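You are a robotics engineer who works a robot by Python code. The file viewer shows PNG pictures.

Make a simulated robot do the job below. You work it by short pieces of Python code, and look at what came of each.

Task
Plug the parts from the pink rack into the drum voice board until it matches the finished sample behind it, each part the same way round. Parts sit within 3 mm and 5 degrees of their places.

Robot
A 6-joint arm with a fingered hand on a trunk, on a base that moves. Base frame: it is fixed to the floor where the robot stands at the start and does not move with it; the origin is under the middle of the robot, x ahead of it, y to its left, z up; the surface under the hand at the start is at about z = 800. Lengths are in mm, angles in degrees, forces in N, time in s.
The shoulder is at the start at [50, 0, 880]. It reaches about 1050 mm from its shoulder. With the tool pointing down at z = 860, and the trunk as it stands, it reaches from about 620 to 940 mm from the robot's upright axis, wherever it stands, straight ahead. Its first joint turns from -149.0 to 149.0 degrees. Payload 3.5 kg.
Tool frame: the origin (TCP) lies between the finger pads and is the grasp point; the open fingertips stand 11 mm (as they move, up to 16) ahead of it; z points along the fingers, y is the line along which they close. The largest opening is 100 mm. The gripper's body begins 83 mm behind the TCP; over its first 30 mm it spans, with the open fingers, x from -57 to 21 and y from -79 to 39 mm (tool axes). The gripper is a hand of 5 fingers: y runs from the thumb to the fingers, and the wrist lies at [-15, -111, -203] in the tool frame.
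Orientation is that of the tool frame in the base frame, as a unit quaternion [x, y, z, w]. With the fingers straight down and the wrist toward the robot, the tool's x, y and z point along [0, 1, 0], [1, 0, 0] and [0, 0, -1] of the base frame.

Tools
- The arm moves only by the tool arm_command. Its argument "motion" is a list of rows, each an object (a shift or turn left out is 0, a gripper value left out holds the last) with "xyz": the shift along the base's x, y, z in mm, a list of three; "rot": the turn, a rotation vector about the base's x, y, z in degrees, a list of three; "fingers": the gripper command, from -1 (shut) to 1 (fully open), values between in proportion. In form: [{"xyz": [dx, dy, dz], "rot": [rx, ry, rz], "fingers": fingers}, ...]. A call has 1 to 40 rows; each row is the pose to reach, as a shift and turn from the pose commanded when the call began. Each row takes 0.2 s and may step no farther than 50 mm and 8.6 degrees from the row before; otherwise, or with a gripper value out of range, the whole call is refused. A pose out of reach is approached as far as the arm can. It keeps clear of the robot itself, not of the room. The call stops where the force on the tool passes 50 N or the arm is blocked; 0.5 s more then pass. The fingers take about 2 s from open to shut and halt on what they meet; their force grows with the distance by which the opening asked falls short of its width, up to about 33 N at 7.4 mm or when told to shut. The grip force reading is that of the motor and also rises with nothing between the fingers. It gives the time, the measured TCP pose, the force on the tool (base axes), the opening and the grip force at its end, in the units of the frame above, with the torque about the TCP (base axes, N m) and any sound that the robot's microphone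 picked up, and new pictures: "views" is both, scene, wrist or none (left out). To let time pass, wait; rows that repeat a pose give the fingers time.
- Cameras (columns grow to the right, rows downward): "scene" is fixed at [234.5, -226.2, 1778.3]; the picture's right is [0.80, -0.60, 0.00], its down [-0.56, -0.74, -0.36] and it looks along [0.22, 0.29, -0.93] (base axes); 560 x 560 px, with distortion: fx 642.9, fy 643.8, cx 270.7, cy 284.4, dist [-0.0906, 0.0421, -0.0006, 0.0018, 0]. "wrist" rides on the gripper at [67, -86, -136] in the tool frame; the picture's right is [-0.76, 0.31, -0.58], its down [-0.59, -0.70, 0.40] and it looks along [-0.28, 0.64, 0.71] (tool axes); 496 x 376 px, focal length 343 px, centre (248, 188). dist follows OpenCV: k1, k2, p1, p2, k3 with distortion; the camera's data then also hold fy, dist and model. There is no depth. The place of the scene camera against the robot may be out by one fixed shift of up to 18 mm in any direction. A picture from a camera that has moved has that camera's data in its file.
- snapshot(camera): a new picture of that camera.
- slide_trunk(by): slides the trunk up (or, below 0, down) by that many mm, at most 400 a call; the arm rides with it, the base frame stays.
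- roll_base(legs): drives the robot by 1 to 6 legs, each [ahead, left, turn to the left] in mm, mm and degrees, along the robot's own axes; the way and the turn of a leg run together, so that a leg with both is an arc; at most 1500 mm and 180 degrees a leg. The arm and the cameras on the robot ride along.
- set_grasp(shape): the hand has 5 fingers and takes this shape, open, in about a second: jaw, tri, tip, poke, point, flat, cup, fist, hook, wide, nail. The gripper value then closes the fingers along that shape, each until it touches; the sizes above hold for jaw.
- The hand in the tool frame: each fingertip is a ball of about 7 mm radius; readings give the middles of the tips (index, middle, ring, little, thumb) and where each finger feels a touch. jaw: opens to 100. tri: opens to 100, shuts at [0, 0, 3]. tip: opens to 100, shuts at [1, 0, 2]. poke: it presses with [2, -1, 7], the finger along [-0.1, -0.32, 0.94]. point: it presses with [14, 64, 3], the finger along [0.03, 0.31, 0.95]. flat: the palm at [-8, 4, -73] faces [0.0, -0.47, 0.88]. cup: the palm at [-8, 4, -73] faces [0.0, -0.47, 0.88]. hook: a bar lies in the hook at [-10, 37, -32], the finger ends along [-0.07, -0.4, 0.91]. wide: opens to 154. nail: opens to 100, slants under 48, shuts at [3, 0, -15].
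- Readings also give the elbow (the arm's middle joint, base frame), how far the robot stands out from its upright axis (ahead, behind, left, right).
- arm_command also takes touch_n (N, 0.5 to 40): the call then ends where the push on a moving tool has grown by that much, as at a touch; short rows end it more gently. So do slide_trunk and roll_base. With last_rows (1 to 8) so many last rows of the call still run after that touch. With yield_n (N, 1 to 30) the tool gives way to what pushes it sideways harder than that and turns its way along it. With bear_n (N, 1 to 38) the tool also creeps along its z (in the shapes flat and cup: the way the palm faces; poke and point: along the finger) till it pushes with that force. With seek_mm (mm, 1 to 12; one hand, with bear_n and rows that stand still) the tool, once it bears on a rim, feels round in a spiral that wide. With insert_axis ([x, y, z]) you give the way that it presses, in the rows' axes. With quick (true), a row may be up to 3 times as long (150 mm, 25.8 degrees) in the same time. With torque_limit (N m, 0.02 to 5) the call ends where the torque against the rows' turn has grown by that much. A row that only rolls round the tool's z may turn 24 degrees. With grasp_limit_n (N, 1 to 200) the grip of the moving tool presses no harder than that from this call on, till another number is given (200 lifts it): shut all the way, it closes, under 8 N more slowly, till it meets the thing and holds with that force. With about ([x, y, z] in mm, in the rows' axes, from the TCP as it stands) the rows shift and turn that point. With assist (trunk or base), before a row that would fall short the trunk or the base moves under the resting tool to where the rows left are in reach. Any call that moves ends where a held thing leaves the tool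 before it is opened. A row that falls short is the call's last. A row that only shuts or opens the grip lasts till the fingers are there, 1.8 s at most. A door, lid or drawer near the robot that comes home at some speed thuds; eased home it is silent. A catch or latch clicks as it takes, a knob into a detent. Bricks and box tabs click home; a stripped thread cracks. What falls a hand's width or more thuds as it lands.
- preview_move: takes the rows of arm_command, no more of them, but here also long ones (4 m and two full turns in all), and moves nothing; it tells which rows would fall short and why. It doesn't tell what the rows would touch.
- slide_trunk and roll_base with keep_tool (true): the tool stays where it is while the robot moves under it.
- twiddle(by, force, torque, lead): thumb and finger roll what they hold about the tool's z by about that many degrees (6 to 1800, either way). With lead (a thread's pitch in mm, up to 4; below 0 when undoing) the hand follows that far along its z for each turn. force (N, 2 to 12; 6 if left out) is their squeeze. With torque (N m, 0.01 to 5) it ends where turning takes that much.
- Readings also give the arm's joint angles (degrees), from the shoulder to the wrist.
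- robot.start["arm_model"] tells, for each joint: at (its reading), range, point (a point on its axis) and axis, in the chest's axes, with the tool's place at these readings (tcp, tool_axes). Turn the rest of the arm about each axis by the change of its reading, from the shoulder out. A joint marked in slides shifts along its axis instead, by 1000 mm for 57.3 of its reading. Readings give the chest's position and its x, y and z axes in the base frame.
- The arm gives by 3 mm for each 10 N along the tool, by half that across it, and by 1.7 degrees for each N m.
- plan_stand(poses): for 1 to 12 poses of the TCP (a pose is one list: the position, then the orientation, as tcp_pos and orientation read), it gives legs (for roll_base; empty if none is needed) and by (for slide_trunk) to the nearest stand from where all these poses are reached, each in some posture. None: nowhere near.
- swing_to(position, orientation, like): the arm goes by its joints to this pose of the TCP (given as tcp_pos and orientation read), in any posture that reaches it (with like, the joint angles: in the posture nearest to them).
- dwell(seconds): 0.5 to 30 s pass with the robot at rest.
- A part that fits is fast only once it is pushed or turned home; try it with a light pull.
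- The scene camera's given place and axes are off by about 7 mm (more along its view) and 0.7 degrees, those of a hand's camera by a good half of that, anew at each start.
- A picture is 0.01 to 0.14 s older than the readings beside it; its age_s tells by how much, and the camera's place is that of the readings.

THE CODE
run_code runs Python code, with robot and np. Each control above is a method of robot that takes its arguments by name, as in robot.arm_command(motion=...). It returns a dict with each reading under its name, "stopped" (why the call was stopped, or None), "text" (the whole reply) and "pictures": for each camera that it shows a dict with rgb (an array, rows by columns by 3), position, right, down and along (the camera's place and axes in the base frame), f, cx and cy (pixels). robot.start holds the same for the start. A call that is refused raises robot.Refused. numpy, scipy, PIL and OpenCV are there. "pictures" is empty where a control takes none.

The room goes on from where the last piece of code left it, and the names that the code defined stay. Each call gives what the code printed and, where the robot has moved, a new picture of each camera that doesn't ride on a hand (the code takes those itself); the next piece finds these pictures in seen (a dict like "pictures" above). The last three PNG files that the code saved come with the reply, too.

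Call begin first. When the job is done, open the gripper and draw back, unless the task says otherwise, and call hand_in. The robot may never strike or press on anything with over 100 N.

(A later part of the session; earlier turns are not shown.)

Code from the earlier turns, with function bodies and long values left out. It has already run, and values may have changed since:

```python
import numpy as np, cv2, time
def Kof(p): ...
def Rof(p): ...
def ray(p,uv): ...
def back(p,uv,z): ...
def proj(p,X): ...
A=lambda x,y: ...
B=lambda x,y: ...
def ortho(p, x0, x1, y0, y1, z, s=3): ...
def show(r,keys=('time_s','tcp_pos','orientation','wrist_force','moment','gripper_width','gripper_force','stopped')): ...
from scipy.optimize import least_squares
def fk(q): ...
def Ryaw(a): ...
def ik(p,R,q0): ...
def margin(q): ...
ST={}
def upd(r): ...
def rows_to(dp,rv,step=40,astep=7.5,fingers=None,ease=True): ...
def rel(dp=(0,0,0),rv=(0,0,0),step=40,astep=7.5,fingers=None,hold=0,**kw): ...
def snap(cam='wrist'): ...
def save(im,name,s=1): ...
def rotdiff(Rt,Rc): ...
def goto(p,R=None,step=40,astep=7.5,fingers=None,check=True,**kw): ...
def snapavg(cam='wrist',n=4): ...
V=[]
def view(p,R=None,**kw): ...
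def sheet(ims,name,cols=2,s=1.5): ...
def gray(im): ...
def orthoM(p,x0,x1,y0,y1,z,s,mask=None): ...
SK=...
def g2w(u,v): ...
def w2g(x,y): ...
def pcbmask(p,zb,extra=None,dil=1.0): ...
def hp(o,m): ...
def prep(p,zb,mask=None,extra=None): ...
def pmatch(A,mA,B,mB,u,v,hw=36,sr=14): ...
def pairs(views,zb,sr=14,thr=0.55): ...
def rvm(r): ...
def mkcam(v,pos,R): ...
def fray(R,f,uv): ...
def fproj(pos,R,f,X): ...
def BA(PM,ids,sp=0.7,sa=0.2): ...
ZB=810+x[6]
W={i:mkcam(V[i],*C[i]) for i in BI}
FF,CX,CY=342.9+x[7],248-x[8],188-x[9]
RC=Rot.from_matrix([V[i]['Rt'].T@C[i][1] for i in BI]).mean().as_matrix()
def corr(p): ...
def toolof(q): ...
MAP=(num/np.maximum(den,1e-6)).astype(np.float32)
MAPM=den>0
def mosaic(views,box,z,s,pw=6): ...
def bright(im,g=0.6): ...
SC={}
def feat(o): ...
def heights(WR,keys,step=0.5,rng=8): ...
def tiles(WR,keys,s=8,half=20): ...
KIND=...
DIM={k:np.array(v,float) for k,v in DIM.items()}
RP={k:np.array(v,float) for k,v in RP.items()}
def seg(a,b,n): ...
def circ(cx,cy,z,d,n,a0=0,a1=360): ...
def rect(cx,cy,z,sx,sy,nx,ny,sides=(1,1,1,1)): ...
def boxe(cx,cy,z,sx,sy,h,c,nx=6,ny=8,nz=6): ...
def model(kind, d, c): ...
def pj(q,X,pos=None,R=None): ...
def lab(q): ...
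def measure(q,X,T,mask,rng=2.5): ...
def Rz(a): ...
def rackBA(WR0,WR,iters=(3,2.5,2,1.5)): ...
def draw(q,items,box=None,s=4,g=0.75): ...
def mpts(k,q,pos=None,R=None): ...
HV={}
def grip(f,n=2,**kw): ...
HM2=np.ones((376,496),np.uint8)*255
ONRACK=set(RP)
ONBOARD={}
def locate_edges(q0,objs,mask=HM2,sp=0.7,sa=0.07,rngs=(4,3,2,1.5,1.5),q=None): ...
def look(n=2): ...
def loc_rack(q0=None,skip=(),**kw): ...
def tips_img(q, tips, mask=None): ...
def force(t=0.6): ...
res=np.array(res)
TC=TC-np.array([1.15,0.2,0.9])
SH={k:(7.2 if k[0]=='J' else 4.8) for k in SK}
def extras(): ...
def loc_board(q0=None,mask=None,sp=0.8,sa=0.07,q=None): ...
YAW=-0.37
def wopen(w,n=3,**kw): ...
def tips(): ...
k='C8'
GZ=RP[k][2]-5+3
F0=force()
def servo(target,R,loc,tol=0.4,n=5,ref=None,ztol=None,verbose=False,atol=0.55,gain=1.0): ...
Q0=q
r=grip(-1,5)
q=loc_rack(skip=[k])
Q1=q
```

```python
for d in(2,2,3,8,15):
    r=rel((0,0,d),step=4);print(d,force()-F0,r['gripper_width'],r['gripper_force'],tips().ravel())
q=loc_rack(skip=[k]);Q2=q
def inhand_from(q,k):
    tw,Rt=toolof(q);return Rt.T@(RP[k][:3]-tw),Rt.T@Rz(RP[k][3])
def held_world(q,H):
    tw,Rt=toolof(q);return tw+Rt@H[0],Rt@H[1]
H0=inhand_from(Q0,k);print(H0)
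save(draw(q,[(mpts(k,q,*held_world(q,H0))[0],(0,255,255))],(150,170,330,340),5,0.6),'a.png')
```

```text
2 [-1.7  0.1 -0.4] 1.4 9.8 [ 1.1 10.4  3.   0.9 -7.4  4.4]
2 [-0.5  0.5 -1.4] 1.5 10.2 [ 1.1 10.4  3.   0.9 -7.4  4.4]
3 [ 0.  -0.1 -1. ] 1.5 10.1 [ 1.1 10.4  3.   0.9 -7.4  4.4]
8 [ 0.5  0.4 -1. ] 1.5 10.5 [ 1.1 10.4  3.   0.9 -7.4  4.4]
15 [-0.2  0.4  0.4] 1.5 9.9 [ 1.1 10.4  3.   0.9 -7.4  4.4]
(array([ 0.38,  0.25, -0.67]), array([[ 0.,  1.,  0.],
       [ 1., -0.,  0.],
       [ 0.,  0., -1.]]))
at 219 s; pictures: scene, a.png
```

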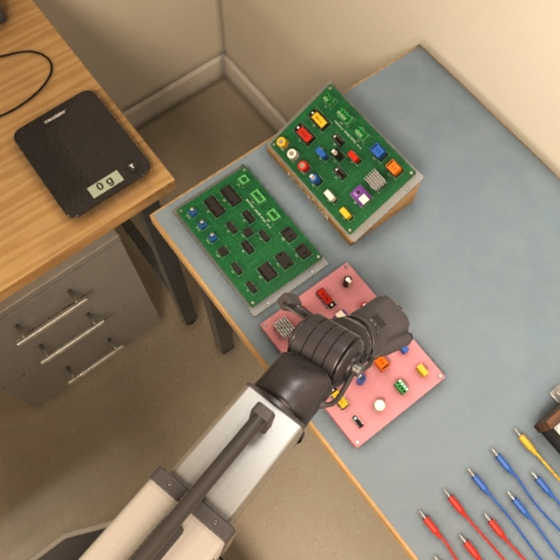

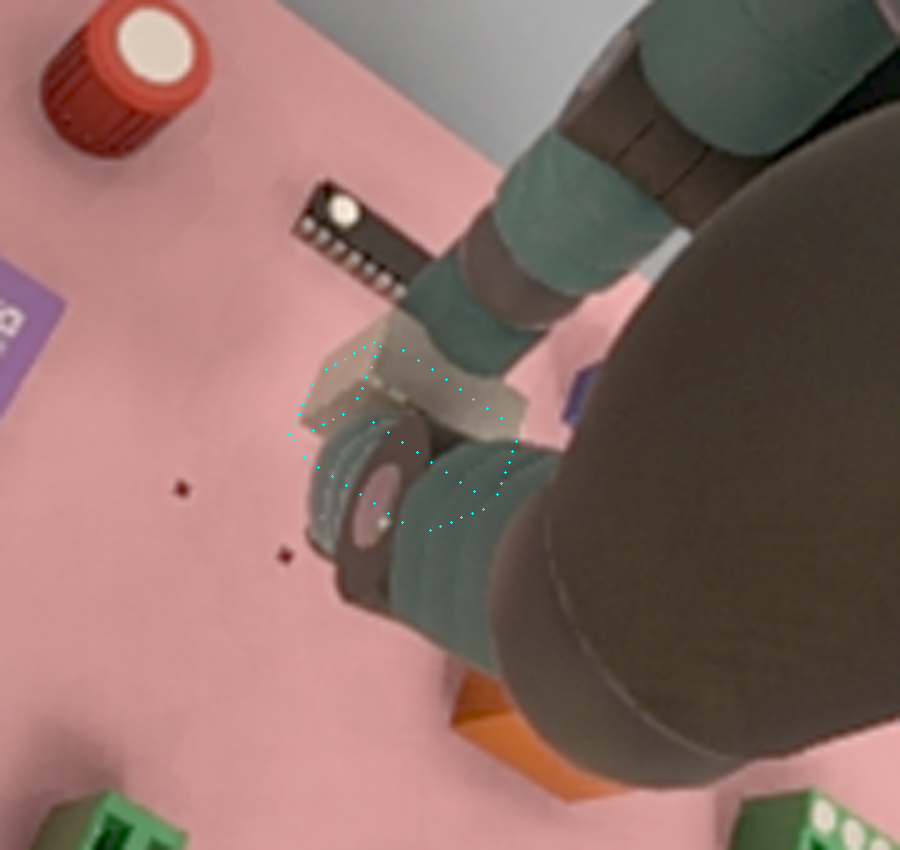

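```python
ONRACK.discard('C8')
def tpx(P): 
    c=(np.atleast_2d(P)-TC)@RC;return np.c_[CX+FF*c[:,0]/c[:,2],CY+FF*c[:,1]/c[:,2]]
SIL={}
for key,hv in HV.items():
    g=gray(hv['rgb']);m=(g<0.72*np.median(g[230:260,150:185])).astype(np.uint8)
    m[:,:170]=0;m[:150,:300]=0;m=cv2.morphologyEx(m,cv2.MORPH_CLOSE,np.ones((3,3)))
    cs,_=cv2.findContours(m,cv2.RETR_EXTERNAL,cv2.CHAIN_APPROX_NONE);m2=np.zeros_like(m)
    for c in cs:
        if cv2.contourArea(c)>200: cv2.drawContours(m2,[c],-1,1,-1)
    u=tpx(hv['tips'][[0,4]]);vm=int(u[:,1].mean());top=m2.copy();top[vm:]=0;bot=m2.copy();bot[:vm]=0
    SIL[key]=(top,bot,u)
def handmask(tp,shp='tip',dil=2):
    u=tpx(tp);out=np.zeros((376,496),np.uint8)
    for j in(0,1):
        key=min([s for s in SIL if s[0]==shp],key=lambda s:np.linalg.norm(SIL[s][2][j]-u[j]));d=u[j]-SIL[key][2][j]
        out|=cv2.warpAffine(SIL[key][j],np.array([[1,0,d[0]],[0,1,d[1]]],np.float32),(496,376),flags=cv2.INTER_NEAREST)
    out[:,285:]=1
    return ((1-cv2.dilate(out,cv2.getStructuringElement(cv2.MORPH_ELLIPSE,(2*dil+1,2*dil+1))))*255).astype(np.uint8)
def toolcam(q): return mkcam(q,TC,RC)
def fit_held(q,k,H0,mask,piv=(0,0,3.3),sig=(0.35,2.5,0.35,5,4,4),x0=None,rngs=(3,2.5,2,1.5,1.5,1.2),starts=None):
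    lab(q);qc=toolcam(q);piv=np.array(piv,float);sig=np.array(sig,float)
    pose=lambda x:(piv+x[:3]+rvm(x[3:])@(H0[0]-piv),rvm(x[3:])@H0[1])
    best=None
    starts=starts or ([np.array(x0,float)] if x0 is not None else [np.array([0,y,0,a,0,0.]) for y in(0,1,2,3) for a in(-4,0,4)])
    for x in starts:
        for rng in rngs:
            P,R=pose(x);Xm,Tm=model(KIND[k],DIM[KIND[k]],R.T@(TC-P));m,n,w=measure(qc,Xm@R.T+P,Tm@R.T,mask,rng)
            def f(z):
                P,R=pose(z);return ((pj(qc,Xm@R.T+P,TC,RC)-m)*n).sum(1)
            for it in range(2):
                r=f(x);J=np.array([(f(x+1e-3*e)-r)/1e-3 for e in np.eye(6)]).T;ww=np.sqrt(w)/(1+(r/(0.3*rng))**2)/0.35**2
                Hs=J.T@(J*ww[:,None])+np.diag(1/sig**2);x=x-np.linalg.solve(Hs,J.T@(ww*r)+x/sig**2)
        r=f(x);sc=(np.sqrt(w)*np.exp(-r**2/0.5)).sum()-0.3*((x/sig)**2).sum()
        if best is None or sc>best[0]: best=(sc,x,np.sqrt(np.diag(np.linalg.inv(Hs))),int((w>0).sum()),np.median(abs(r[w>0])))
    print('held',k,'x',best[1],'sd',best[2],'n',best[3],'med',round(best[4],2),'score',round(best[0],1))
    return pose(best[1]),best[1]
def show_held(q,k,H,mask,box=(180,195,290,305),s=7,g=0.55,more=()):
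    qc=toolcam(q);X=mpts(k,qc,*H)[0];u=tpx(X).round().astype(int);ok=mask[u[:,1],u[:,0]]>0
    return draw(qc,[(X[ok],(0,255,255)),(X[~ok],(255,0,0))]+list(more),box,s,g)
q=corr(snapavg('wrist',6));mk=handmask(tips())
H,hx=fit_held(q,k,H0,mk)
H1,hx1=fit_held(Q1,k,H0,mk)
sheet([show_held(q,k,H,mk),show_held(Q1,k,H1,mk)],'a.png',s=1)
```

```text
held C8 x [-0.01  3.53 -0.02  6.53 -0.16  0.34] sd [0.14 0.25 0.3  1.42 0.68 0.73] n 24 med 0.05 score 21.5
held C8 x [ 0.    2.93 -0.    9.23 -0.43 -0.55] sd [0.14 0.25 0.31 1.49 0.9  0.85] n 25 med 0.1 score 17.2
at 219 s; pictures: a.png
```

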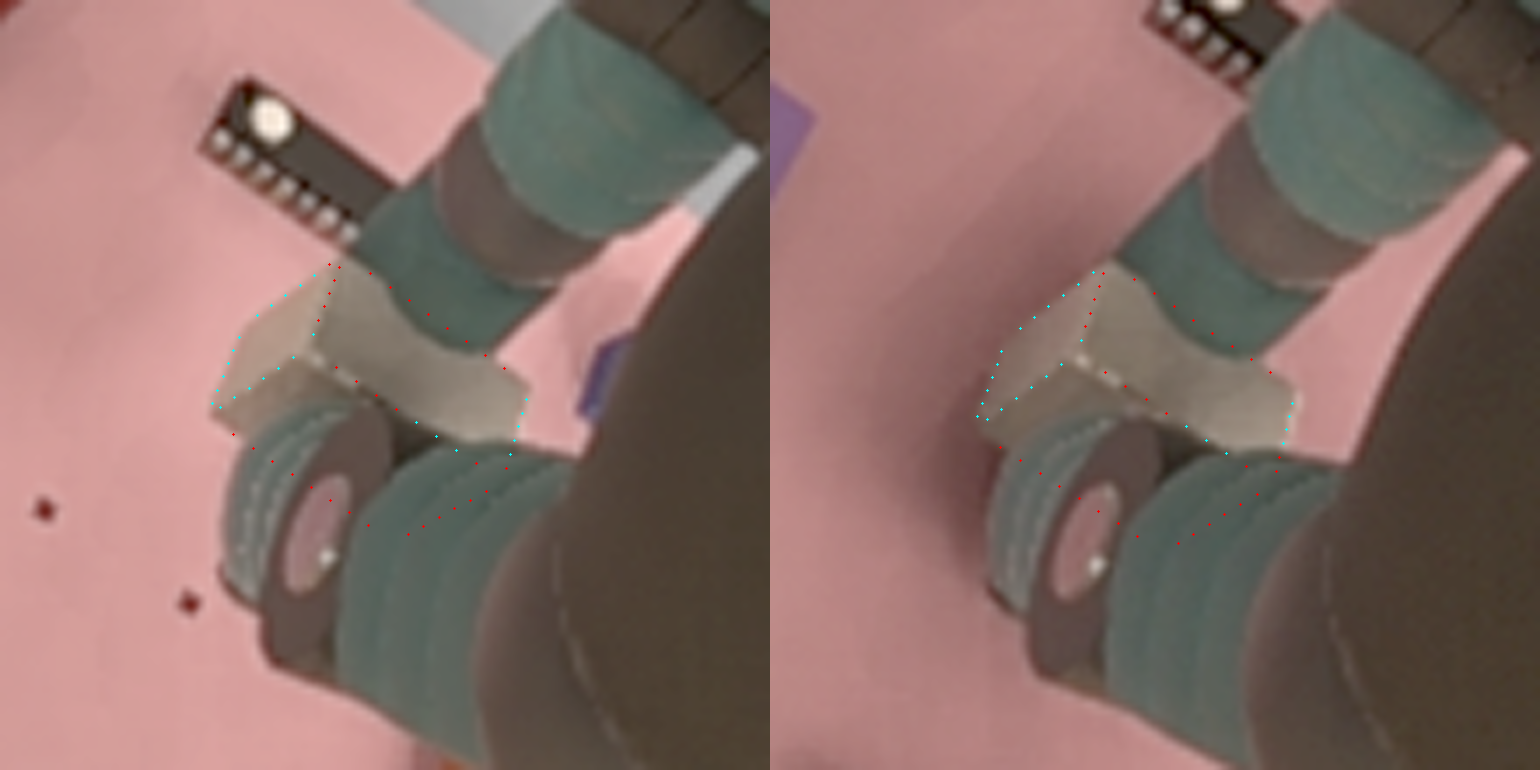

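```python
def seg(a,b,n):
    n=int(n*DENS);a=np.array(a,float);b=np.array(b,float);t=np.linspace(0.12,0.88,n)[:,None]
    return a+t*(b-a),np.tile((b-a)/np.linalg.norm(b-a),(n,1))
DENS=1.5
def place_pose(k,H,gap,lead=3.0):
    # tool rotation that stands the part upright; tool point = pin middle; target = socket top + gap (gap of body bottom)
    h=DIM[KIND[k]][2];Rt=Rz(YAW)@H[1].T
    ref=H[0]+H[1]@np.array([0,0,-h-lead]);return np.r_[SC[k],ZB+SH[k]+gap-lead],Rt,ref
def transit(p,R,z=865):
    a=ST['p'].copy();zz=max(z,a[2])
    if a[2]<z-2: goto([a[0],a[1],zz],None,step=25)
    goto([p[0],p[1],zz],R,step=30);goto(p,R,step=15)
T_,Rt_,ref=place_pose(k,H,16)
transit(T_-Rt_@ref,Rt_)
q=servo(T_,Rt_,loc_board,ref=ref,tol=0.8,verbose=True)
q2=corr(snapavg('wrist',6));mk=handmask(tips(),dil=1);H,hx=fit_held(q2,k,H0,mk,x0=hx)
def sockpts(q,k):
    tw,Rt=toolof(q);X=np.vstack([e[0] for e in rect(0,0,0,SK[k][2],SK[k][3],6,8)])@Rz(YAW).T+np.r_[SC[k],ZB+SH[k]];return ((X-tw)@Rt,(255,255,0))
save(show_held(q2,k,H,mk,box=(160,190,290,320),more=[sockpts(q,k)]),'a.png');print(tips(),ST['r']['gripper_force'])
```

```text
servo [ 0.06 -1.23  0.32] [-0.04  0.05 -0.21] 166 0.07
servo [-0.26 -0.11  0.57] [-0.05  0.06 -0.22] 169 0.09
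held C8 x [ 0.05  4.89 -0.31  8.56  0.76  0.26] sd [0.13 0.21 0.31 1.08 0.52 0.54] n 42 med 0.08 score 30.4
[[ 0.5 11.6  3.1]
 [ 0.6 -6.   2.6]] 10.4
at 224 s; pictures: scene, a.png
```

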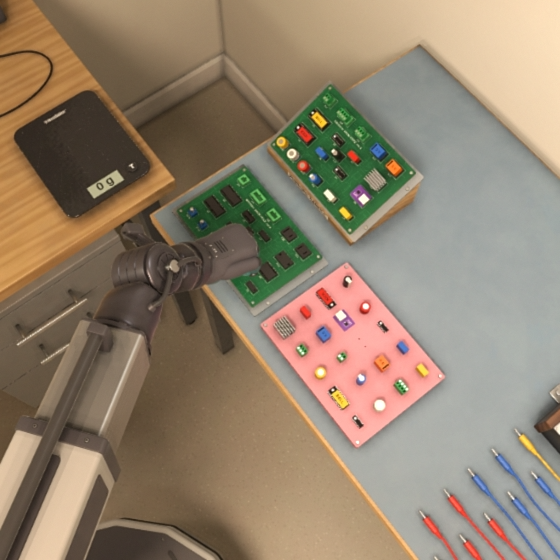

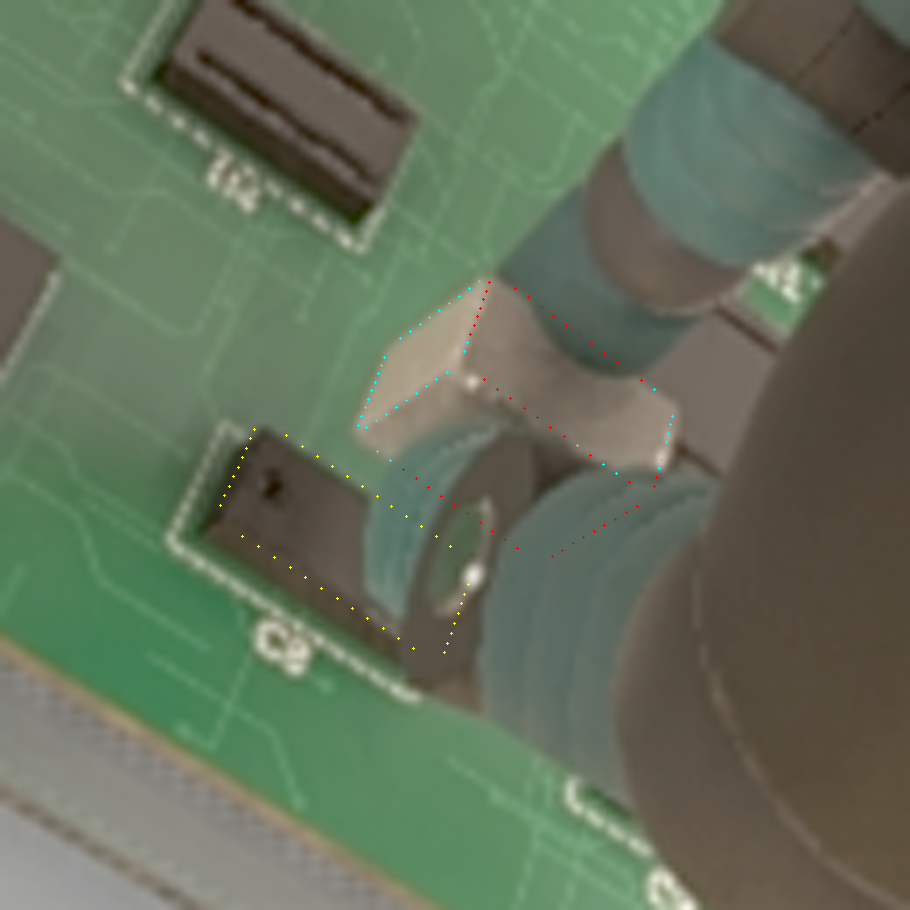

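```python
ims=[]
for i in range(4):
    upd(robot.dwell(seconds=3));q2=corr(snapavg('wrist',4));mk=handmask(tips(),dil=1);H,hx=fit_held(q2,k,H0,mk,x0=hx);print(tips().ravel(),ST['r']['gripper_force'],ST['r']['gripper_width'],ST['r']['touch'])
    if i==1: rel((0,0,8));rel((0,0,-8))
save(draw(toolcam(q2),[],(200,220,270,280),14,0.7),'a.png')
```

```text
held C8 x [-0.01  6.36 -0.13  7.18  0.19  1.18] sd [0.14 0.25 0.3  1.86 0.75 0.57] n 35 med 0.1 score 28.1
[ 1.1 12.3  3.2  1.  -4.8  3.3] 10.3 13.3 [[0.7, 10.4, 2.4], None, None, None, [1.3, -0.2, 2.1]]
held C8 x [-0.09  6.03 -0.17  6.53  0.32  0.51] sd [0.14 0.25 0.31 1.82 0.74 0.58] n 36 med 0.13 score 28.2
[ 1.1 12.3  3.2  1.  -4.8  3.3] 10.1 12.1 [[1.9, 8.6, 2.2], None, None, None, [0.3, 0.1, 3.0]]
held C8 x [-0.24  5.22 -0.48  6.15 -0.07 -1.42] sd [0.16 0.28 0.31 2.55 1.33 0.6 ] n 36 med 0.11 score 26.3
[ 1.1 12.3  3.2 -0.1 -5.2  3.2] 10.1 5.8 [[1.0, 9.2, 3.5], None, None, None, [0.5, -0.3, 3.0]]
held C8 x [-0.1   4.95 -0.32  3.5   0.14 -0.67] sd [0.13 0.22 0.31 0.91 0.55 0.59] n 41 med 0.19 score 31.9
[ 1.1 12.3  3.2  1.4 -5.7  3.4] 9.7 5.7 [[2.0, 9.7, 3.8], None, None, None, [0.7, -0.1, 2.7]]
at 237 s; pictures: scene, a.png
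```

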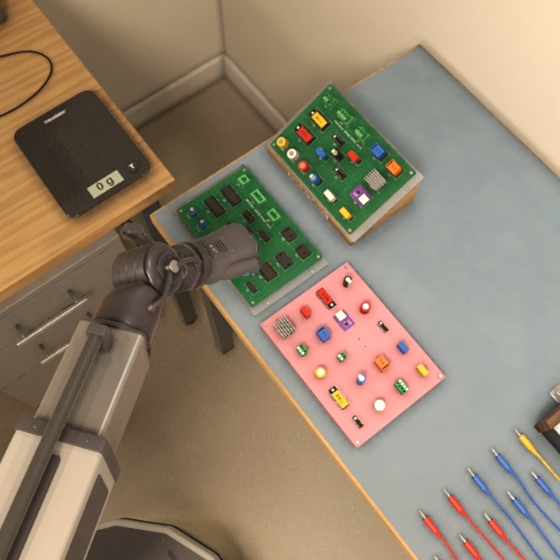

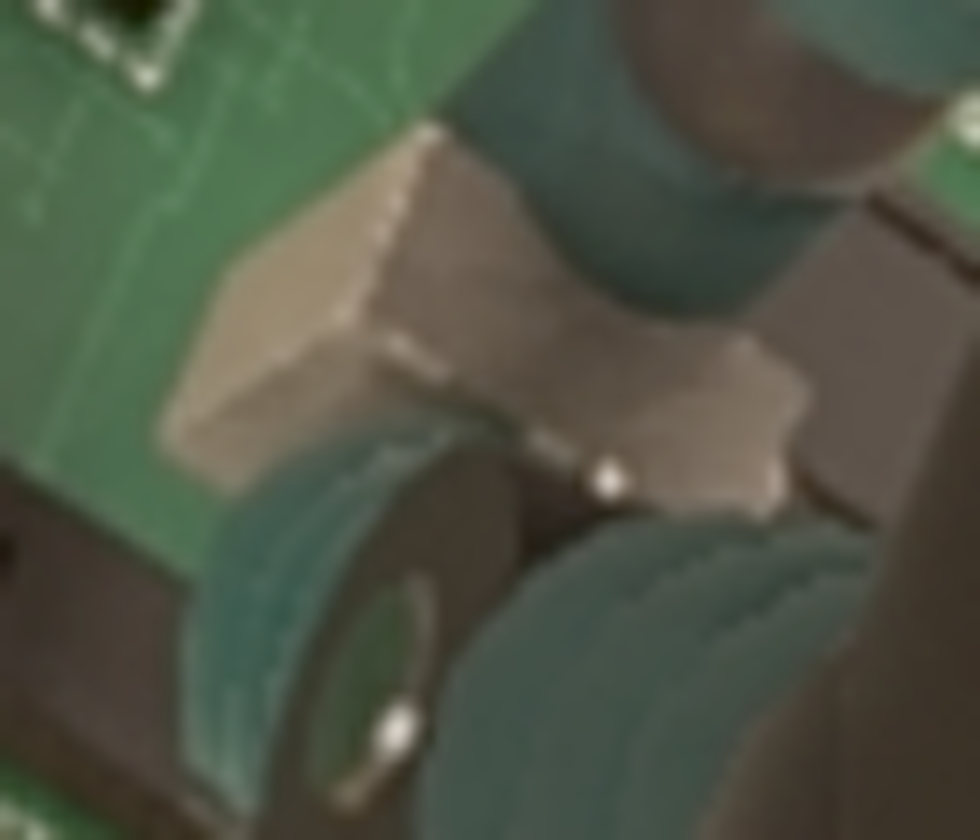

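```python
def ov(im,m,box,s):
    im=cv2.resize(bright(im,0.6)[box[1]:box[3],box[0]:box[2]],None,fx=s,fy=s,interpolation=cv2.INTER_CUBIC)
    mm=cv2.resize(m[box[1]:box[3],box[0]:box[2]],None,fx=s,fy=s,interpolation=cv2.INTER_NEAREST)
    im[cv2.Canny(mm,50,100)>0]=(255,255,0);return im
box=(190,200,290,310)
sheet([ov(q2['rgb'],handmask(tips(),dil=0),box,6)]+[ov(HV['tip',w]['rgb'],(SIL['tip',w][0]|SIL['tip',w][1])*255,box,6) for w in(4,10)],'a.png',cols=3,s=1)
```

```text
at 237 s; pictures: a.png
```

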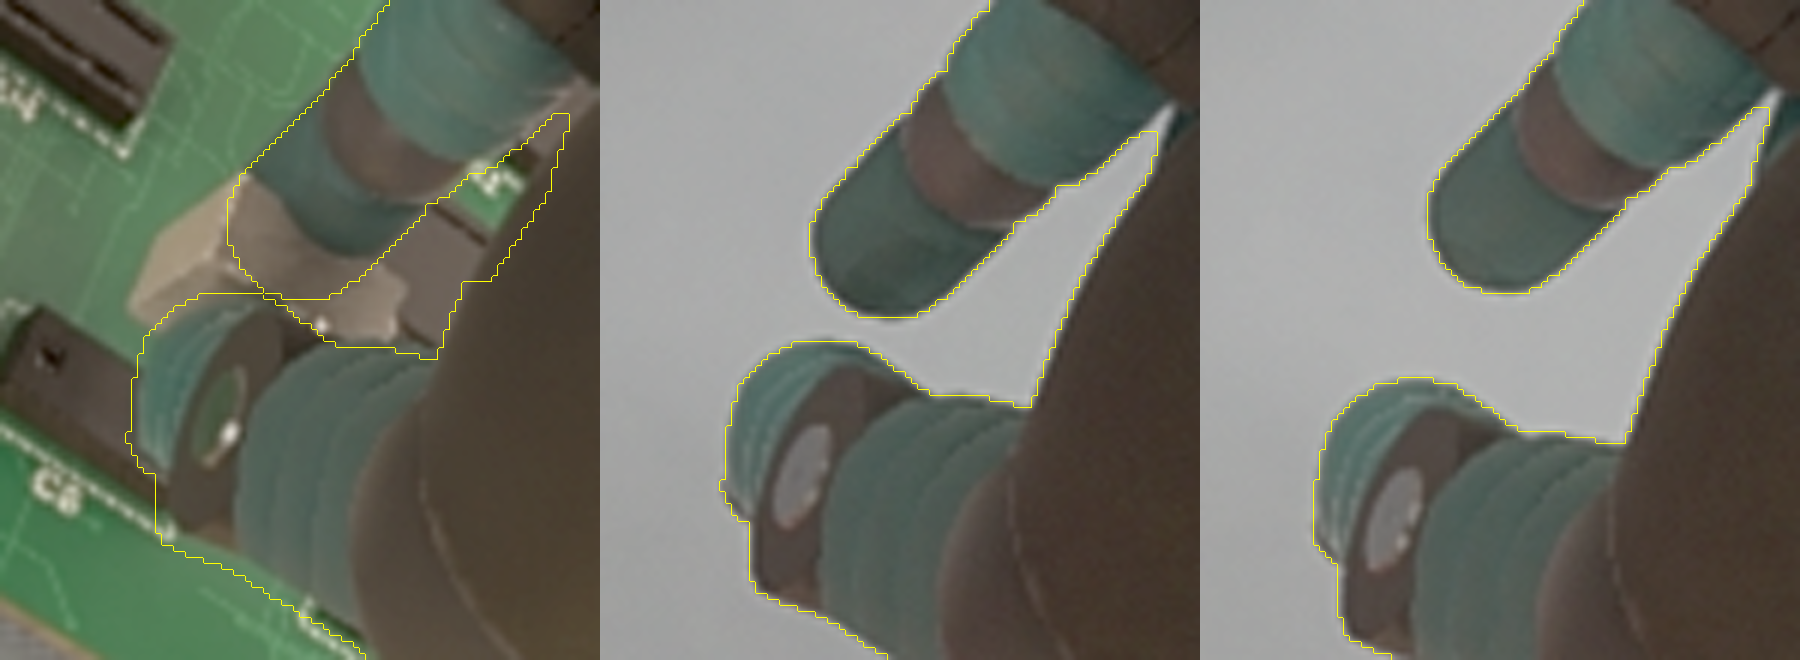

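```python
SHAPE='tip'
def thumbmask(tp,dil=1):
    u=tpx(tp);key=min([s for s in SIL if s[0]==SHAPE],key=lambda s:np.linalg.norm(SIL[s][2][1]-u[1]));d=u[1]-SIL[key][2][1]
    out=cv2.warpAffine(SIL[key][1],np.array([[1,0,d[0]],[0,1,d[1]]],np.float32),(496,376),flags=cv2.INTER_NEAREST);out[:,285:]=1
    if dil: out=cv2.dilate(out,cv2.getStructuringElement(cv2.MORPH_ELLIPSE,(2*dil+1,2*dil+1)))
    return ((1-out)*255).astype(np.uint8)
def idxfree(X,tp,rad=7.0):
    ax=np.array([0,0.2,-1.]) if SHAPE=='tip' else np.array([0,0.7,-0.7]);ax/=np.linalg.norm(ax)
    d=TC-X;d/=np.linalg.norm(d,axis=1)[:,None];P=X[:,None]+d[:,None]*np.arange(0,30,1.)[None,:,None]-tp[0]
    s=np.clip(P@ax,0,25);return np.linalg.norm(P-s[...,None]*ax,axis=2).min(1)>rad
def fit_held(q,k,H0,tp,piv=(0,0,3.3),sig=(0.35,3,0.35,5,3,3),x0=None,rngs=(3,2.5,2,1.5,1.5,1.2),quiet=False,ys=(0,1.5,3,4.5,6)):
    lab(q);qc=toolcam(q);piv=np.array(piv,float);sig=np.array(sig,float);mask=thumbmask(tp)
    pose=lambda x:(piv+x[:3]+rvm(x[3:])@(H0[0]-piv),rvm(x[3:])@H0[1])
    best=None;xp=np.array([0,2,0,0,0,0.])
    starts=[np.array(x0,float)+[0,y,0,a,0,0] for y,a in((0,0),(1,0),(-1,0),(0,3),(0,-3))] if x0 is not None else [np.array([0,y,0,a,0,0.]) for y in ys for a in(-4,1,6)]
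    for x in starts:
        for rng in rngs:
            P,R=pose(x);Xm,Tm=model(KIND[k],DIM[KIND[k]],R.T@(TC-P));m,n,w=measure(qc,Xm@R.T+P,Tm@R.T,mask,rng);w=w*idxfree(Xm@R.T+P,tp)
            def f(z):
                P,R=pose(z);return ((pj(qc,Xm@R.T+P,TC,RC)-m)*n).sum(1)
            for it in range(2):
                r=f(x);J=np.array([(f(x+1e-3*e)-r)/1e-3 for e in np.eye(6)]).T;ww=np.sqrt(w)/(1+(r/(0.3*rng))**2)/0.4**2
                Hs=J.T@(J*ww[:,None])+np.diag(1/sig**2);x=x-np.linalg.solve(Hs,J.T@(ww*r)+(x-xp)/sig**2)
        r=f(x);sc=(np.sqrt(w)*np.exp(-r**2/0.5)).sum()-0.3*(((x-xp)/sig)**2).sum()
        if best is None or sc>best[0]: best=(sc,x,np.sqrt(np.diag(np.linalg.inv(Hs))),int((w>0).sum()),np.median(abs(r[w>0])))
    if not quiet: print('held',k,'x',best[1],'sd',best[2],'n',best[3],'med',round(best[4],2),'score',round(best[0],1))
    return pose(best[1]),best[1]
def show_held(q,k,H,tp,box=(180,195,290,305),s=7,g=0.6,more=()):
    qc=toolcam(q);X=mpts(k,qc,*H)[0];u=tpx(X).round().astype(int);ok=(thumbmask(tp)[u[:,1],u[:,0]]>0)&idxfree(X,tp)
    return draw(qc,[(X[ok],(0,255,255)),(X[~ok],(255,0,0))]+list(more),box,s,g)
H,hx=fit_held(q2,k,H0,tips())
save(show_held(q2,k,H,tips(),(200,220,270,280),14),'a.png')
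```

```text
held C8 x [-0.19  5.13 -0.33  5.56  0.93 -0.24] sd [0.13 0.23 0.31 0.97 0.42 0.64] n 51 med 0.15 score 40.4
at 237 s; pictures: a.png
```

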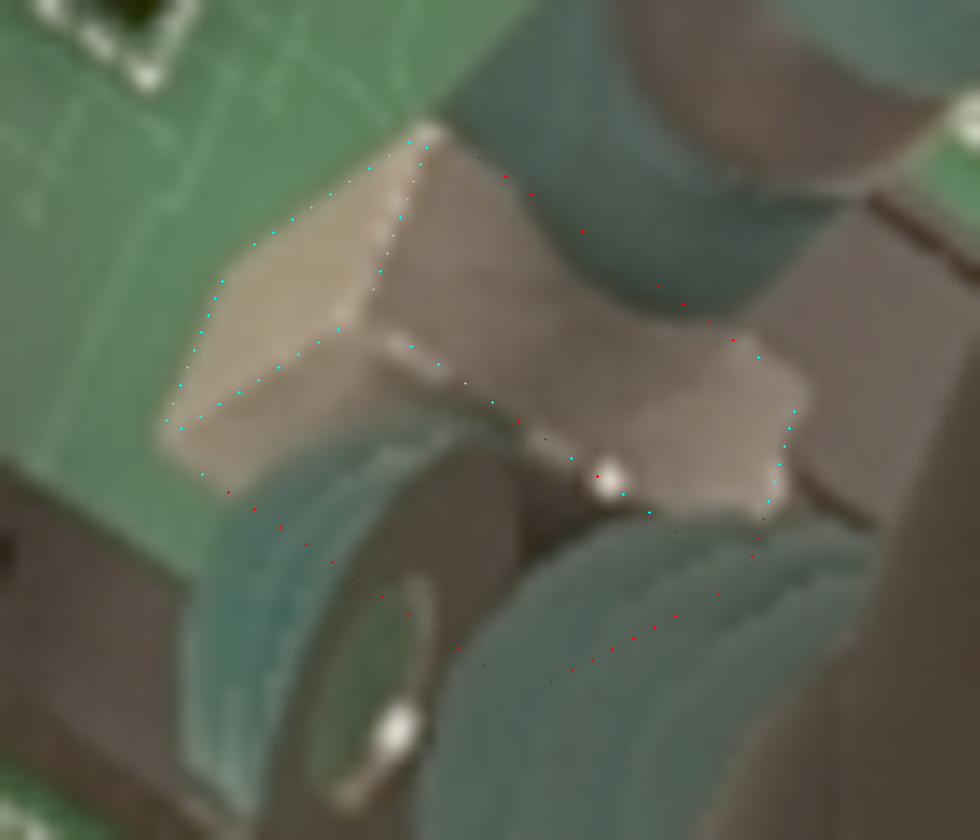

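```python
HS={'k':'C8','H0':H0,'x':hx,'piv':(0,0,3.3),'sig':(0.35,3,0.35,5,3,3)}
def both(n=3,quiet=True):
    k=HS['k'];q0=look(n);tp=tips()
    H,x=fit_held(q0,k,HS['H0'],tp,piv=HS['piv'],sig=HS['sig'],x0=HS['x'],quiet=quiet);HS['x']=x;HS['H']=H
    m=HM2.copy();d=DIM[KIND[k]];sx,sy=(d[0],d[0]) if KIND[k] in('el','kn') else d[:2]
    Cn=np.array([[i*(sx/2+2),j*(sy/2+2),z] for i in(-1,1) for j in(-1,1) for z in(2,-d[2]-6)])@H[1].T+H[0]
    cv2.fillConvexPoly(m,cv2.convexHull(tpx(Cn).round().astype(np.int32)),0)
    q=loc_board(q0,m);P,R=held_world(q,H);h=d[2]
    pin=P+R@np.array([0,0,-h-3.0]);bot=P+R@np.array([0,0,-h])
    s=dict(q=q,tp=tp,H=H,e=pin[:2]-SC[k],gap=bot[2]-ZB-SH[k],rv=rotdiff(R,Rz(YAW)),pin=pin,x=x)
    HS['s']=s;return s
def pr(s,F=None): print('e',s['e'],'gap %.2f'%s['gap'],'ang',s['rv'].round(1),'x',s['x'].round(1),'' if F is None else 'F %s'%F.round(1),s['q']['info'].get('n'))
def align(gap,tol=0.3,n=8,atol=(2.0,1.2),gtol=0.6):
    for i in range(n+1):
        s=both();pr(s);rv=-s['rv'].copy()
        if KIND[HS['k']]=='kn': rv[2]=0
        if np.linalg.norm(rv[:2])<atol[0] and abs(rv[2])<atol[1]: rv[:]=0
        if (np.linalg.norm(s['e'])<tol and abs(s['gap']-gap)<gtol and not rv.any()) or i==n: return s
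        tw,Rt=toolof(s['q']);e=np.r_[-s['e'],gap-s['gap']]
        if np.linalg.norm(e)<1.5: e*=0.8
        rv*=0.8;a=s['pin']-tw;rel(e+a-rvm(rv)@a,rv,step=6)
def pic(s=None,name='a.png',box=(170,195,290,305),sc=7):
    s=s or HS['s'];im=show_held(s['q'],HS['k'],s['H'],s['tp'],box,sc,more=[sockpts(s['q'],HS['k'])])
    if name: save(im,name)
    return im
s=align(9,tol=0.6,n=3);s=align(6);F0=force(1)
def descend(nmax=10,fmax=3.0,dz=1.0,stopgap=0.3,corr_gain=0.6):
    s=HS['s']
    for i in range(nmax):
        rel(np.r_[-corr_gain*s['e'],-dz]);F=force(0.8)-F0;s=both();pr(s,F)
        if F[2]>fmax or s['gap']<stopgap: break
    return s
s=descend();pic()
```

```text
e [ 1.53 -0.12] gap 16.78 ang [ 1.1 -0.7  1.1] x [-0.2  5.2 -0.4  5.9  0.9 -0.5]  168
e [-0.45 -0.66] gap 8.15 ang [ 1.2 -0.2  1.2] x [-0.2  5.2 -0.3  6.4  1.1 -0.5]  161
e [-0.62 -0.57] gap 8.04 ang [ 1.6 -0.1  0.5] x [-0.2  5.1 -0.2  6.5  1.4  0.1]  161
e [0.34 0.4 ] gap 9.01 ang [ 1.1 -0.7  0.9] x [-0.2  5.2 -0.3  5.9  0.9 -0.3]  161
e [0.36 0.4 ] gap 9.00 ang [ 1.2 -0.9  0.8] x [-0.2  5.2 -0.3  5.7  1.  -0.2]  161
e [0.14 0.82] gap 5.67 ang [ 1.8 -0.1  0.4] x [-0.2  5.1 -0.2  6.5  1.6  0.3]  159
e [-0.17 -0.36] gap 6.21 ang [ 1.8 -0.7  0.5] x [-0.   4.5  0.   5.8  1.6  0.2]  159
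e [-0.31  0.05] gap 4.93 ang [ 2.1 -1.8 -0.1] x [0.  4.1 0.  4.8 1.9 0.8]  161
e [-0.55  0.23] gap 7.19 ang [ 0.4 -1.  -0.1] x [ 0.   4.1 -0.1  4.   1.6  0.7]  159
e [ 0.35 -0.1 ] gap 6.03 ang [ 0.5 -1.  -0.2] x [ 0.   4.1 -0.1  4.   1.6  0.9]  159
e [ 0.27 -0.09] gap 6.01 ang [ 0.5 -0.8 -0.3] x [ 0.   4.1 -0.1  4.2  1.6  1. ]  159
e [0.35 0.26] gap 4.82 ang [ 0.8 -0.7 -0.2] x [0.  4.1 0.  4.4 2.  0.9] F [-1.1 -0.2 -1.3] 158
e [-0.08 -0.29] gap 3.69 ang [ 0.7 -0.8  0.3] x [ 0.   4.2 -0.1  4.2  1.9  0.4] F [-0.8  0.6 -0.3] 157
e [0.14 0.23] gap 3.34 ang [ 0.7 -0.8  0.1] x [ 0.   4.2 -0.1  4.3  1.8  0.6] F [-0.2  0.  -0.5] 155
e [0.13 0.53] gap 2.10 ang [ 0.9 -0.2 -0.1] x [0.  4.2 0.  4.8 2.  0.8] F [-0.5 -0.1 -0.7] 153
e [-0.08 -0.07] gap 2.31 ang [ 1.1 -1.8  1.3] x [-0.2  4.1 -0.3  3.2  2.3 -0.6] F [-0.4  0.5 -0.4] 153
e [0.07 0.03] gap 0.80 ang [ 0.4 -0.9  0.9] x [-0.1  4.2 -0.   4.2  1.6 -0.2] F [-0.4 -0.1 -0.5] 153
e [0.56 0.04] gap -0.42 ang [2.  0.4 1.6] x [-0.1  5.  -0.2  5.4  3.2 -0.9] F [ 1.7  1.5 -0.2] 151
at 260 s; pictures: scene, a.png
```

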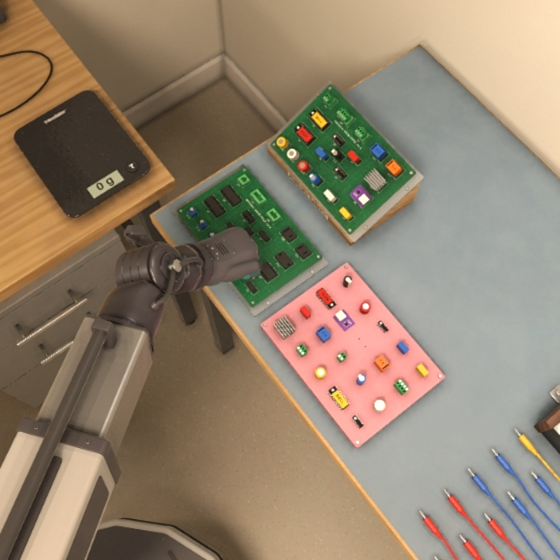

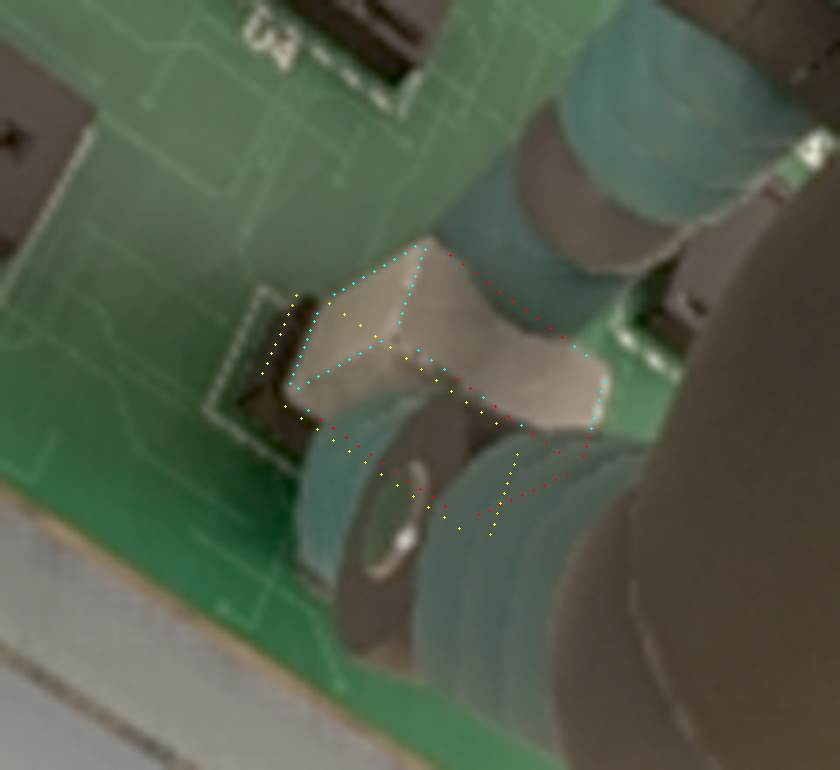

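```python
def sounds(r): return [l for l in r['text'].split('\n') if any(w in l.lower() for w in('sound','click','thud','crack','heard'))]
for i in range(4):
    r=rel((0,0,-1));a=sounds(r);F=force(0.8)-F0;s=both();pr(s,F);print(a,sounds(ST['r']),toolof(s['q'])[0],ST['r']['touch'])
    if F[2]>5: break
pic()
```

```text
e [0.54 0.09] gap -0.67 ang [2.7 0.7 1.2] x [-0.3  4.9 -0.2  5.7  3.9 -0.5] F [ 1.2 -1.4  1.5] 151
[] [] [427.27 124.68 828.5 ] [[0.9, 8.8, 3.0], None, None, None, [0.4, -0.5, 3.9]]
e [ 0.73 -0.07] gap -1.09 ang [2.7 1.3 1.5] x [-0.3  5.5 -0.1  6.4  3.8 -0.8] F [1.1 1.2 3.8] 150
[] [] [427.02 124.47 828.1 ] [[1.7, 8.7, 2.7], None, None, None, [1.6, 0.1, 4.0]]
e [ 1.25 -0.28] gap -1.40 ang [ 2.1 -0.4  1.7] x [-0.2  5.8 -0.2  4.8  3.2 -1. ] F [2.7 1.4 7.2] 149
[] [] [426.8  124.34 827.72] [[1.2, 8.5, 2.7], None, None, None, [1.3, -0.7, 3.3]]
at 265 s; pictures: scene, a.png
```

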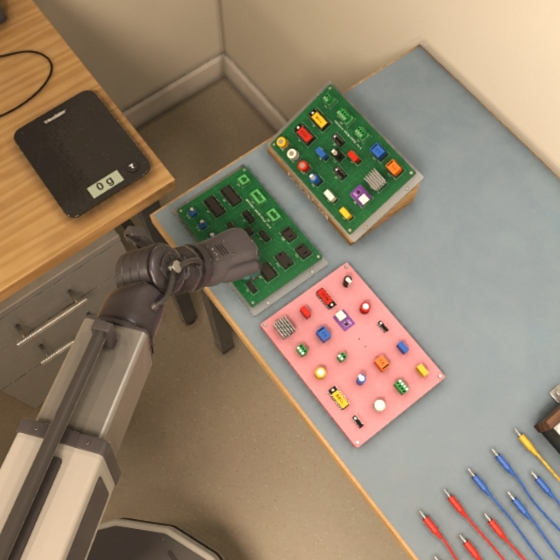

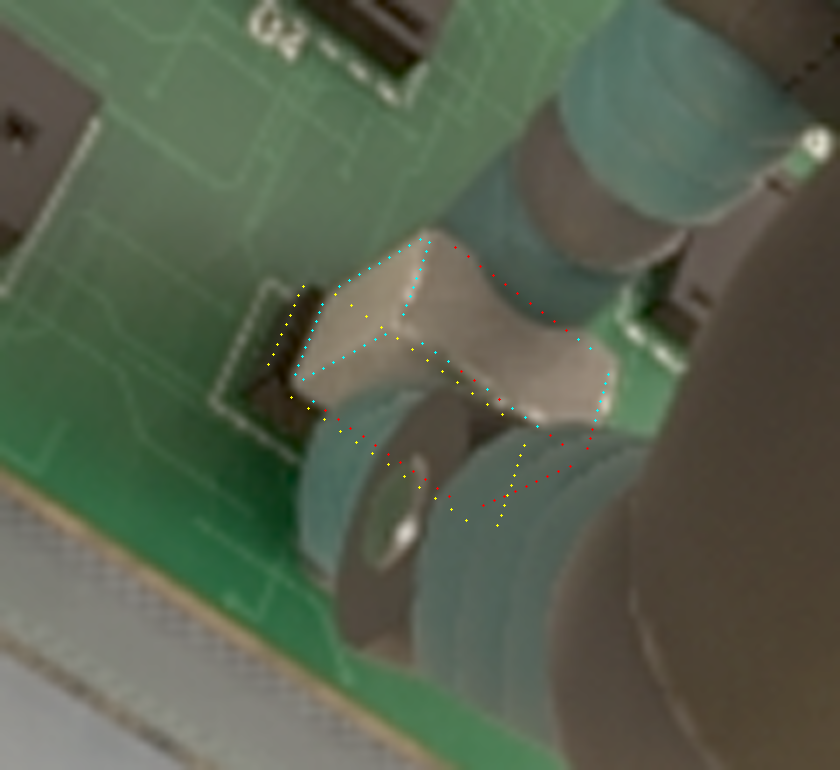

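```python
rel((0,0,2));print(force()-F0)
r=wopen(20,4);print(r['gripper_width'],tips(),r['touch'],sounds(r))
rel((0,0,25),step=8)
ONBOARD['C8']=None
def fit_world(qs,k,P0=None,R0w=None,sig=(1.5,1.5,1.5,4,4,4),rngs=(3,2.5,2,1.5,1.2),mask=None,quiet=False):
    P0=np.r_[SC[k],ZB+SH[k]+DIM[KIND[k]][2]] if P0 is None else P0;R0w=Rz(YAW) if R0w is None else R0w;sig=np.array(sig,float);x=np.zeros(6);mask=HM2 if mask is None else mask
    pose=lambda x:(P0+x[:3],rvm(x[3:])@R0w)
    for rng in rngs:
        Hs=np.diag(1/sig**2);g=x/sig**2;N=0;rr=[]
        for q in qs:
            P,R=pose(x);Xm,Tm=model(KIND[k],DIM[KIND[k]],R.T@(q['position']-P));m,n,w=measure(q,Xm@R.T+P,Tm@R.T,mask,rng)
            def f(z):
                P,R=pose(z);return ((pj(q,Xm@R.T+P)-m)*n).sum(1)
            r=f(x);J=np.array([(f(x+1e-3*e)-r)/1e-3 for e in np.eye(6)]).T;ww=np.sqrt(w)/(1+(r/(0.3*rng))**2)/0.4**2
            Hs=Hs+J.T@(J*ww[:,None]);g=g+J.T@(ww*r);N+=(w>0).sum();rr+=list(abs(r[w>0]))
        x=x-np.linalg.solve(Hs,g)
    if not quiet: print('placed',k,'offset',x[:3],'turn',x[3:].round(1),'sd',np.sqrt(np.diag(np.linalg.inv(Hs))).round(1),N,round(np.median(rr),2) if rr else None)
    return pose(x),x
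def crop_part(q,k,pose,half=36,s=6):
    u=pj(q,(pose[0]-[0,0,DIM[KIND[k]][2]/2])[None])[0].astype(int);u=np.clip(u,half,[495-half,375-half])
    return draw(q,[(mpts(k,q,*pose)[0],(0,255,255))],(u[0]-half,u[1]-half,u[0]+half,u[1]+half),s,0.65)
def inspect(k,offs=((-5,-30,45),(45,-60,45)),name='a.png'):
    qs=[]
    for o in offs:
        goto(np.r_[SC[k],ZB]+o,Ryaw(0),step=25);qs.append(loc_board(look(3)))
    pose,x=fit_world(qs,k);T=[crop_part(q,k,pose) for q in qs]
    if name: sheet(T,name,cols=len(T),s=1)
    return pose,x,T
pose,x,T=inspect('C8')
```

```text
[-0.1 -0.5  2.4]
Traceback (most recent call last):
  File "code38", line 3, in <module>
    r=wopen(20,4);print(r['gripper_width'],tips(),r['touch'],sounds(r))
                                                  ~^^^^^^^^^
KeyError: 'touch'
at 268 s; pictures: scene
```

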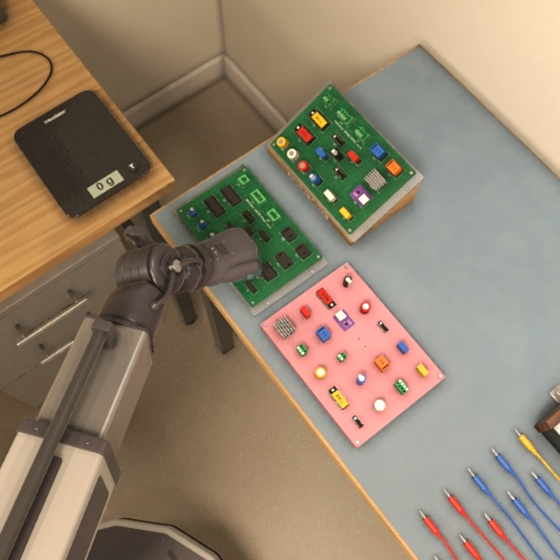

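```python
print(ST['r']['gripper_width'],tips(),sounds(ST['r']))
rel((0,0,25),step=8)
ONBOARD['C8']=None
def fit_world(qs,k,P0=None,R0w=None,sig=(1.5,1.5,1.5,4,4,4),rngs=(3,2.5,2,1.5,1.2),mask=None,quiet=False):
    P0=np.r_[SC[k],ZB+SH[k]+DIM[KIND[k]][2]] if P0 is None else P0;R0w=Rz(YAW) if R0w is None else R0w;sig=np.array(sig,float);x=np.zeros(6);mask=HM2 if mask is None else mask
    pose=lambda x:(P0+x[:3],rvm(x[3:])@R0w)
    for rng in rngs:
        Hs=np.diag(1/sig**2);g=x/sig**2;N=0;rr=[]
        for q in qs:
            P,R=pose(x);Xm,Tm=model(KIND[k],DIM[KIND[k]],R.T@(q['position']-P));m,n,w=measure(q,Xm@R.T+P,Tm@R.T,mask,rng)
            def f(z):
                P,R=pose(z);return ((pj(q,Xm@R.T+P)-m)*n).sum(1)
            r=f(x);J=np.array([(f(x+1e-3*e)-r)/1e-3 for e in np.eye(6)]).T;ww=np.sqrt(w)/(1+(r/(0.3*rng))**2)/0.4**2
            Hs=Hs+J.T@(J*ww[:,None]);g=g+J.T@(ww*r);N+=(w>0).sum();rr+=list(abs(r[w>0]))
        x=x-np.linalg.solve(Hs,g)
    if not quiet: print('placed',k,'offset',x[:3],'turn',x[3:].round(1),'sd',np.sqrt(np.diag(np.linalg.inv(Hs))).round(1),N,round(np.median(rr),2) if rr else None)
    return pose(x),x
def crop_part(q,k,pose,half=36,s=6):
    u=pj(q,(pose[0]-[0,0,DIM[KIND[k]][2]/2])[None])[0].astype(int);u=np.clip(u,half,[495-half,375-half])
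    return draw(q,[(mpts(k,q,*pose)[0],(0,255,255))],(u[0]-half,u[1]-half,u[0]+half,u[1]+half),s,0.65)
def inspect(k,offs=((-5,-30,45),(45,-60,45)),name='a.png'):
    qs=[]
    for o in offs:
        goto(np.r_[SC[k],ZB]+o,Ryaw(0),step=25);qs.append(loc_board(look(3)))
    pose,x=fit_world(qs,k);T=[crop_part(q,k,pose) for q in qs]
    if name: sheet(T,name,cols=len(T),s=1)
    return pose,x,T
pose,x,T=inspect('C8')
```

```text
20.7 [[ -0.2  17.9   3.8]
 [  0.1 -17.7   2.9]] []
placed C8 offset [-0.15  0.12  1.37] turn [0.5 1.  0.5] sd [0.1 0.  0.2 0.4 0.3 0.3] 160 0.27
at 272 s; pictures: scene, a.png
```

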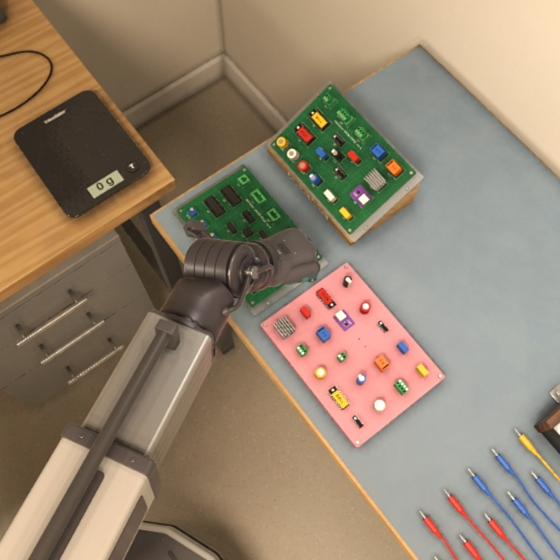

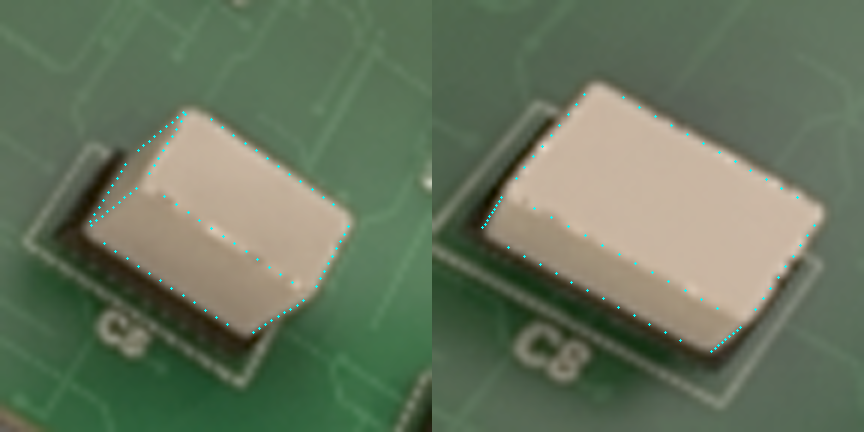

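```python
goto(np.r_[SC['C8'],865],Ryaw(0))
r=upd(robot.set_grasp(shape='poke'));print(r['fingertips'],r['gripper_width'])
q=look(3);save(draw(toolcam(q),[(np.array([[2,-1,7.]]),(255,0,0)),(np.array(r['fingertips']),(0,255,255))],(100,120,400,376),3,0.6),'a.png')
```

```text
[[2.6, 5.2, 1.0], [-9.1, -9.0, -26.2], [-23.7, -12.2, -32.6], [-38.3, -13.0, -40.1], [10.1, 2.2, -36.8]] 0.0
at 275 s; pictures: scene, a.png
```

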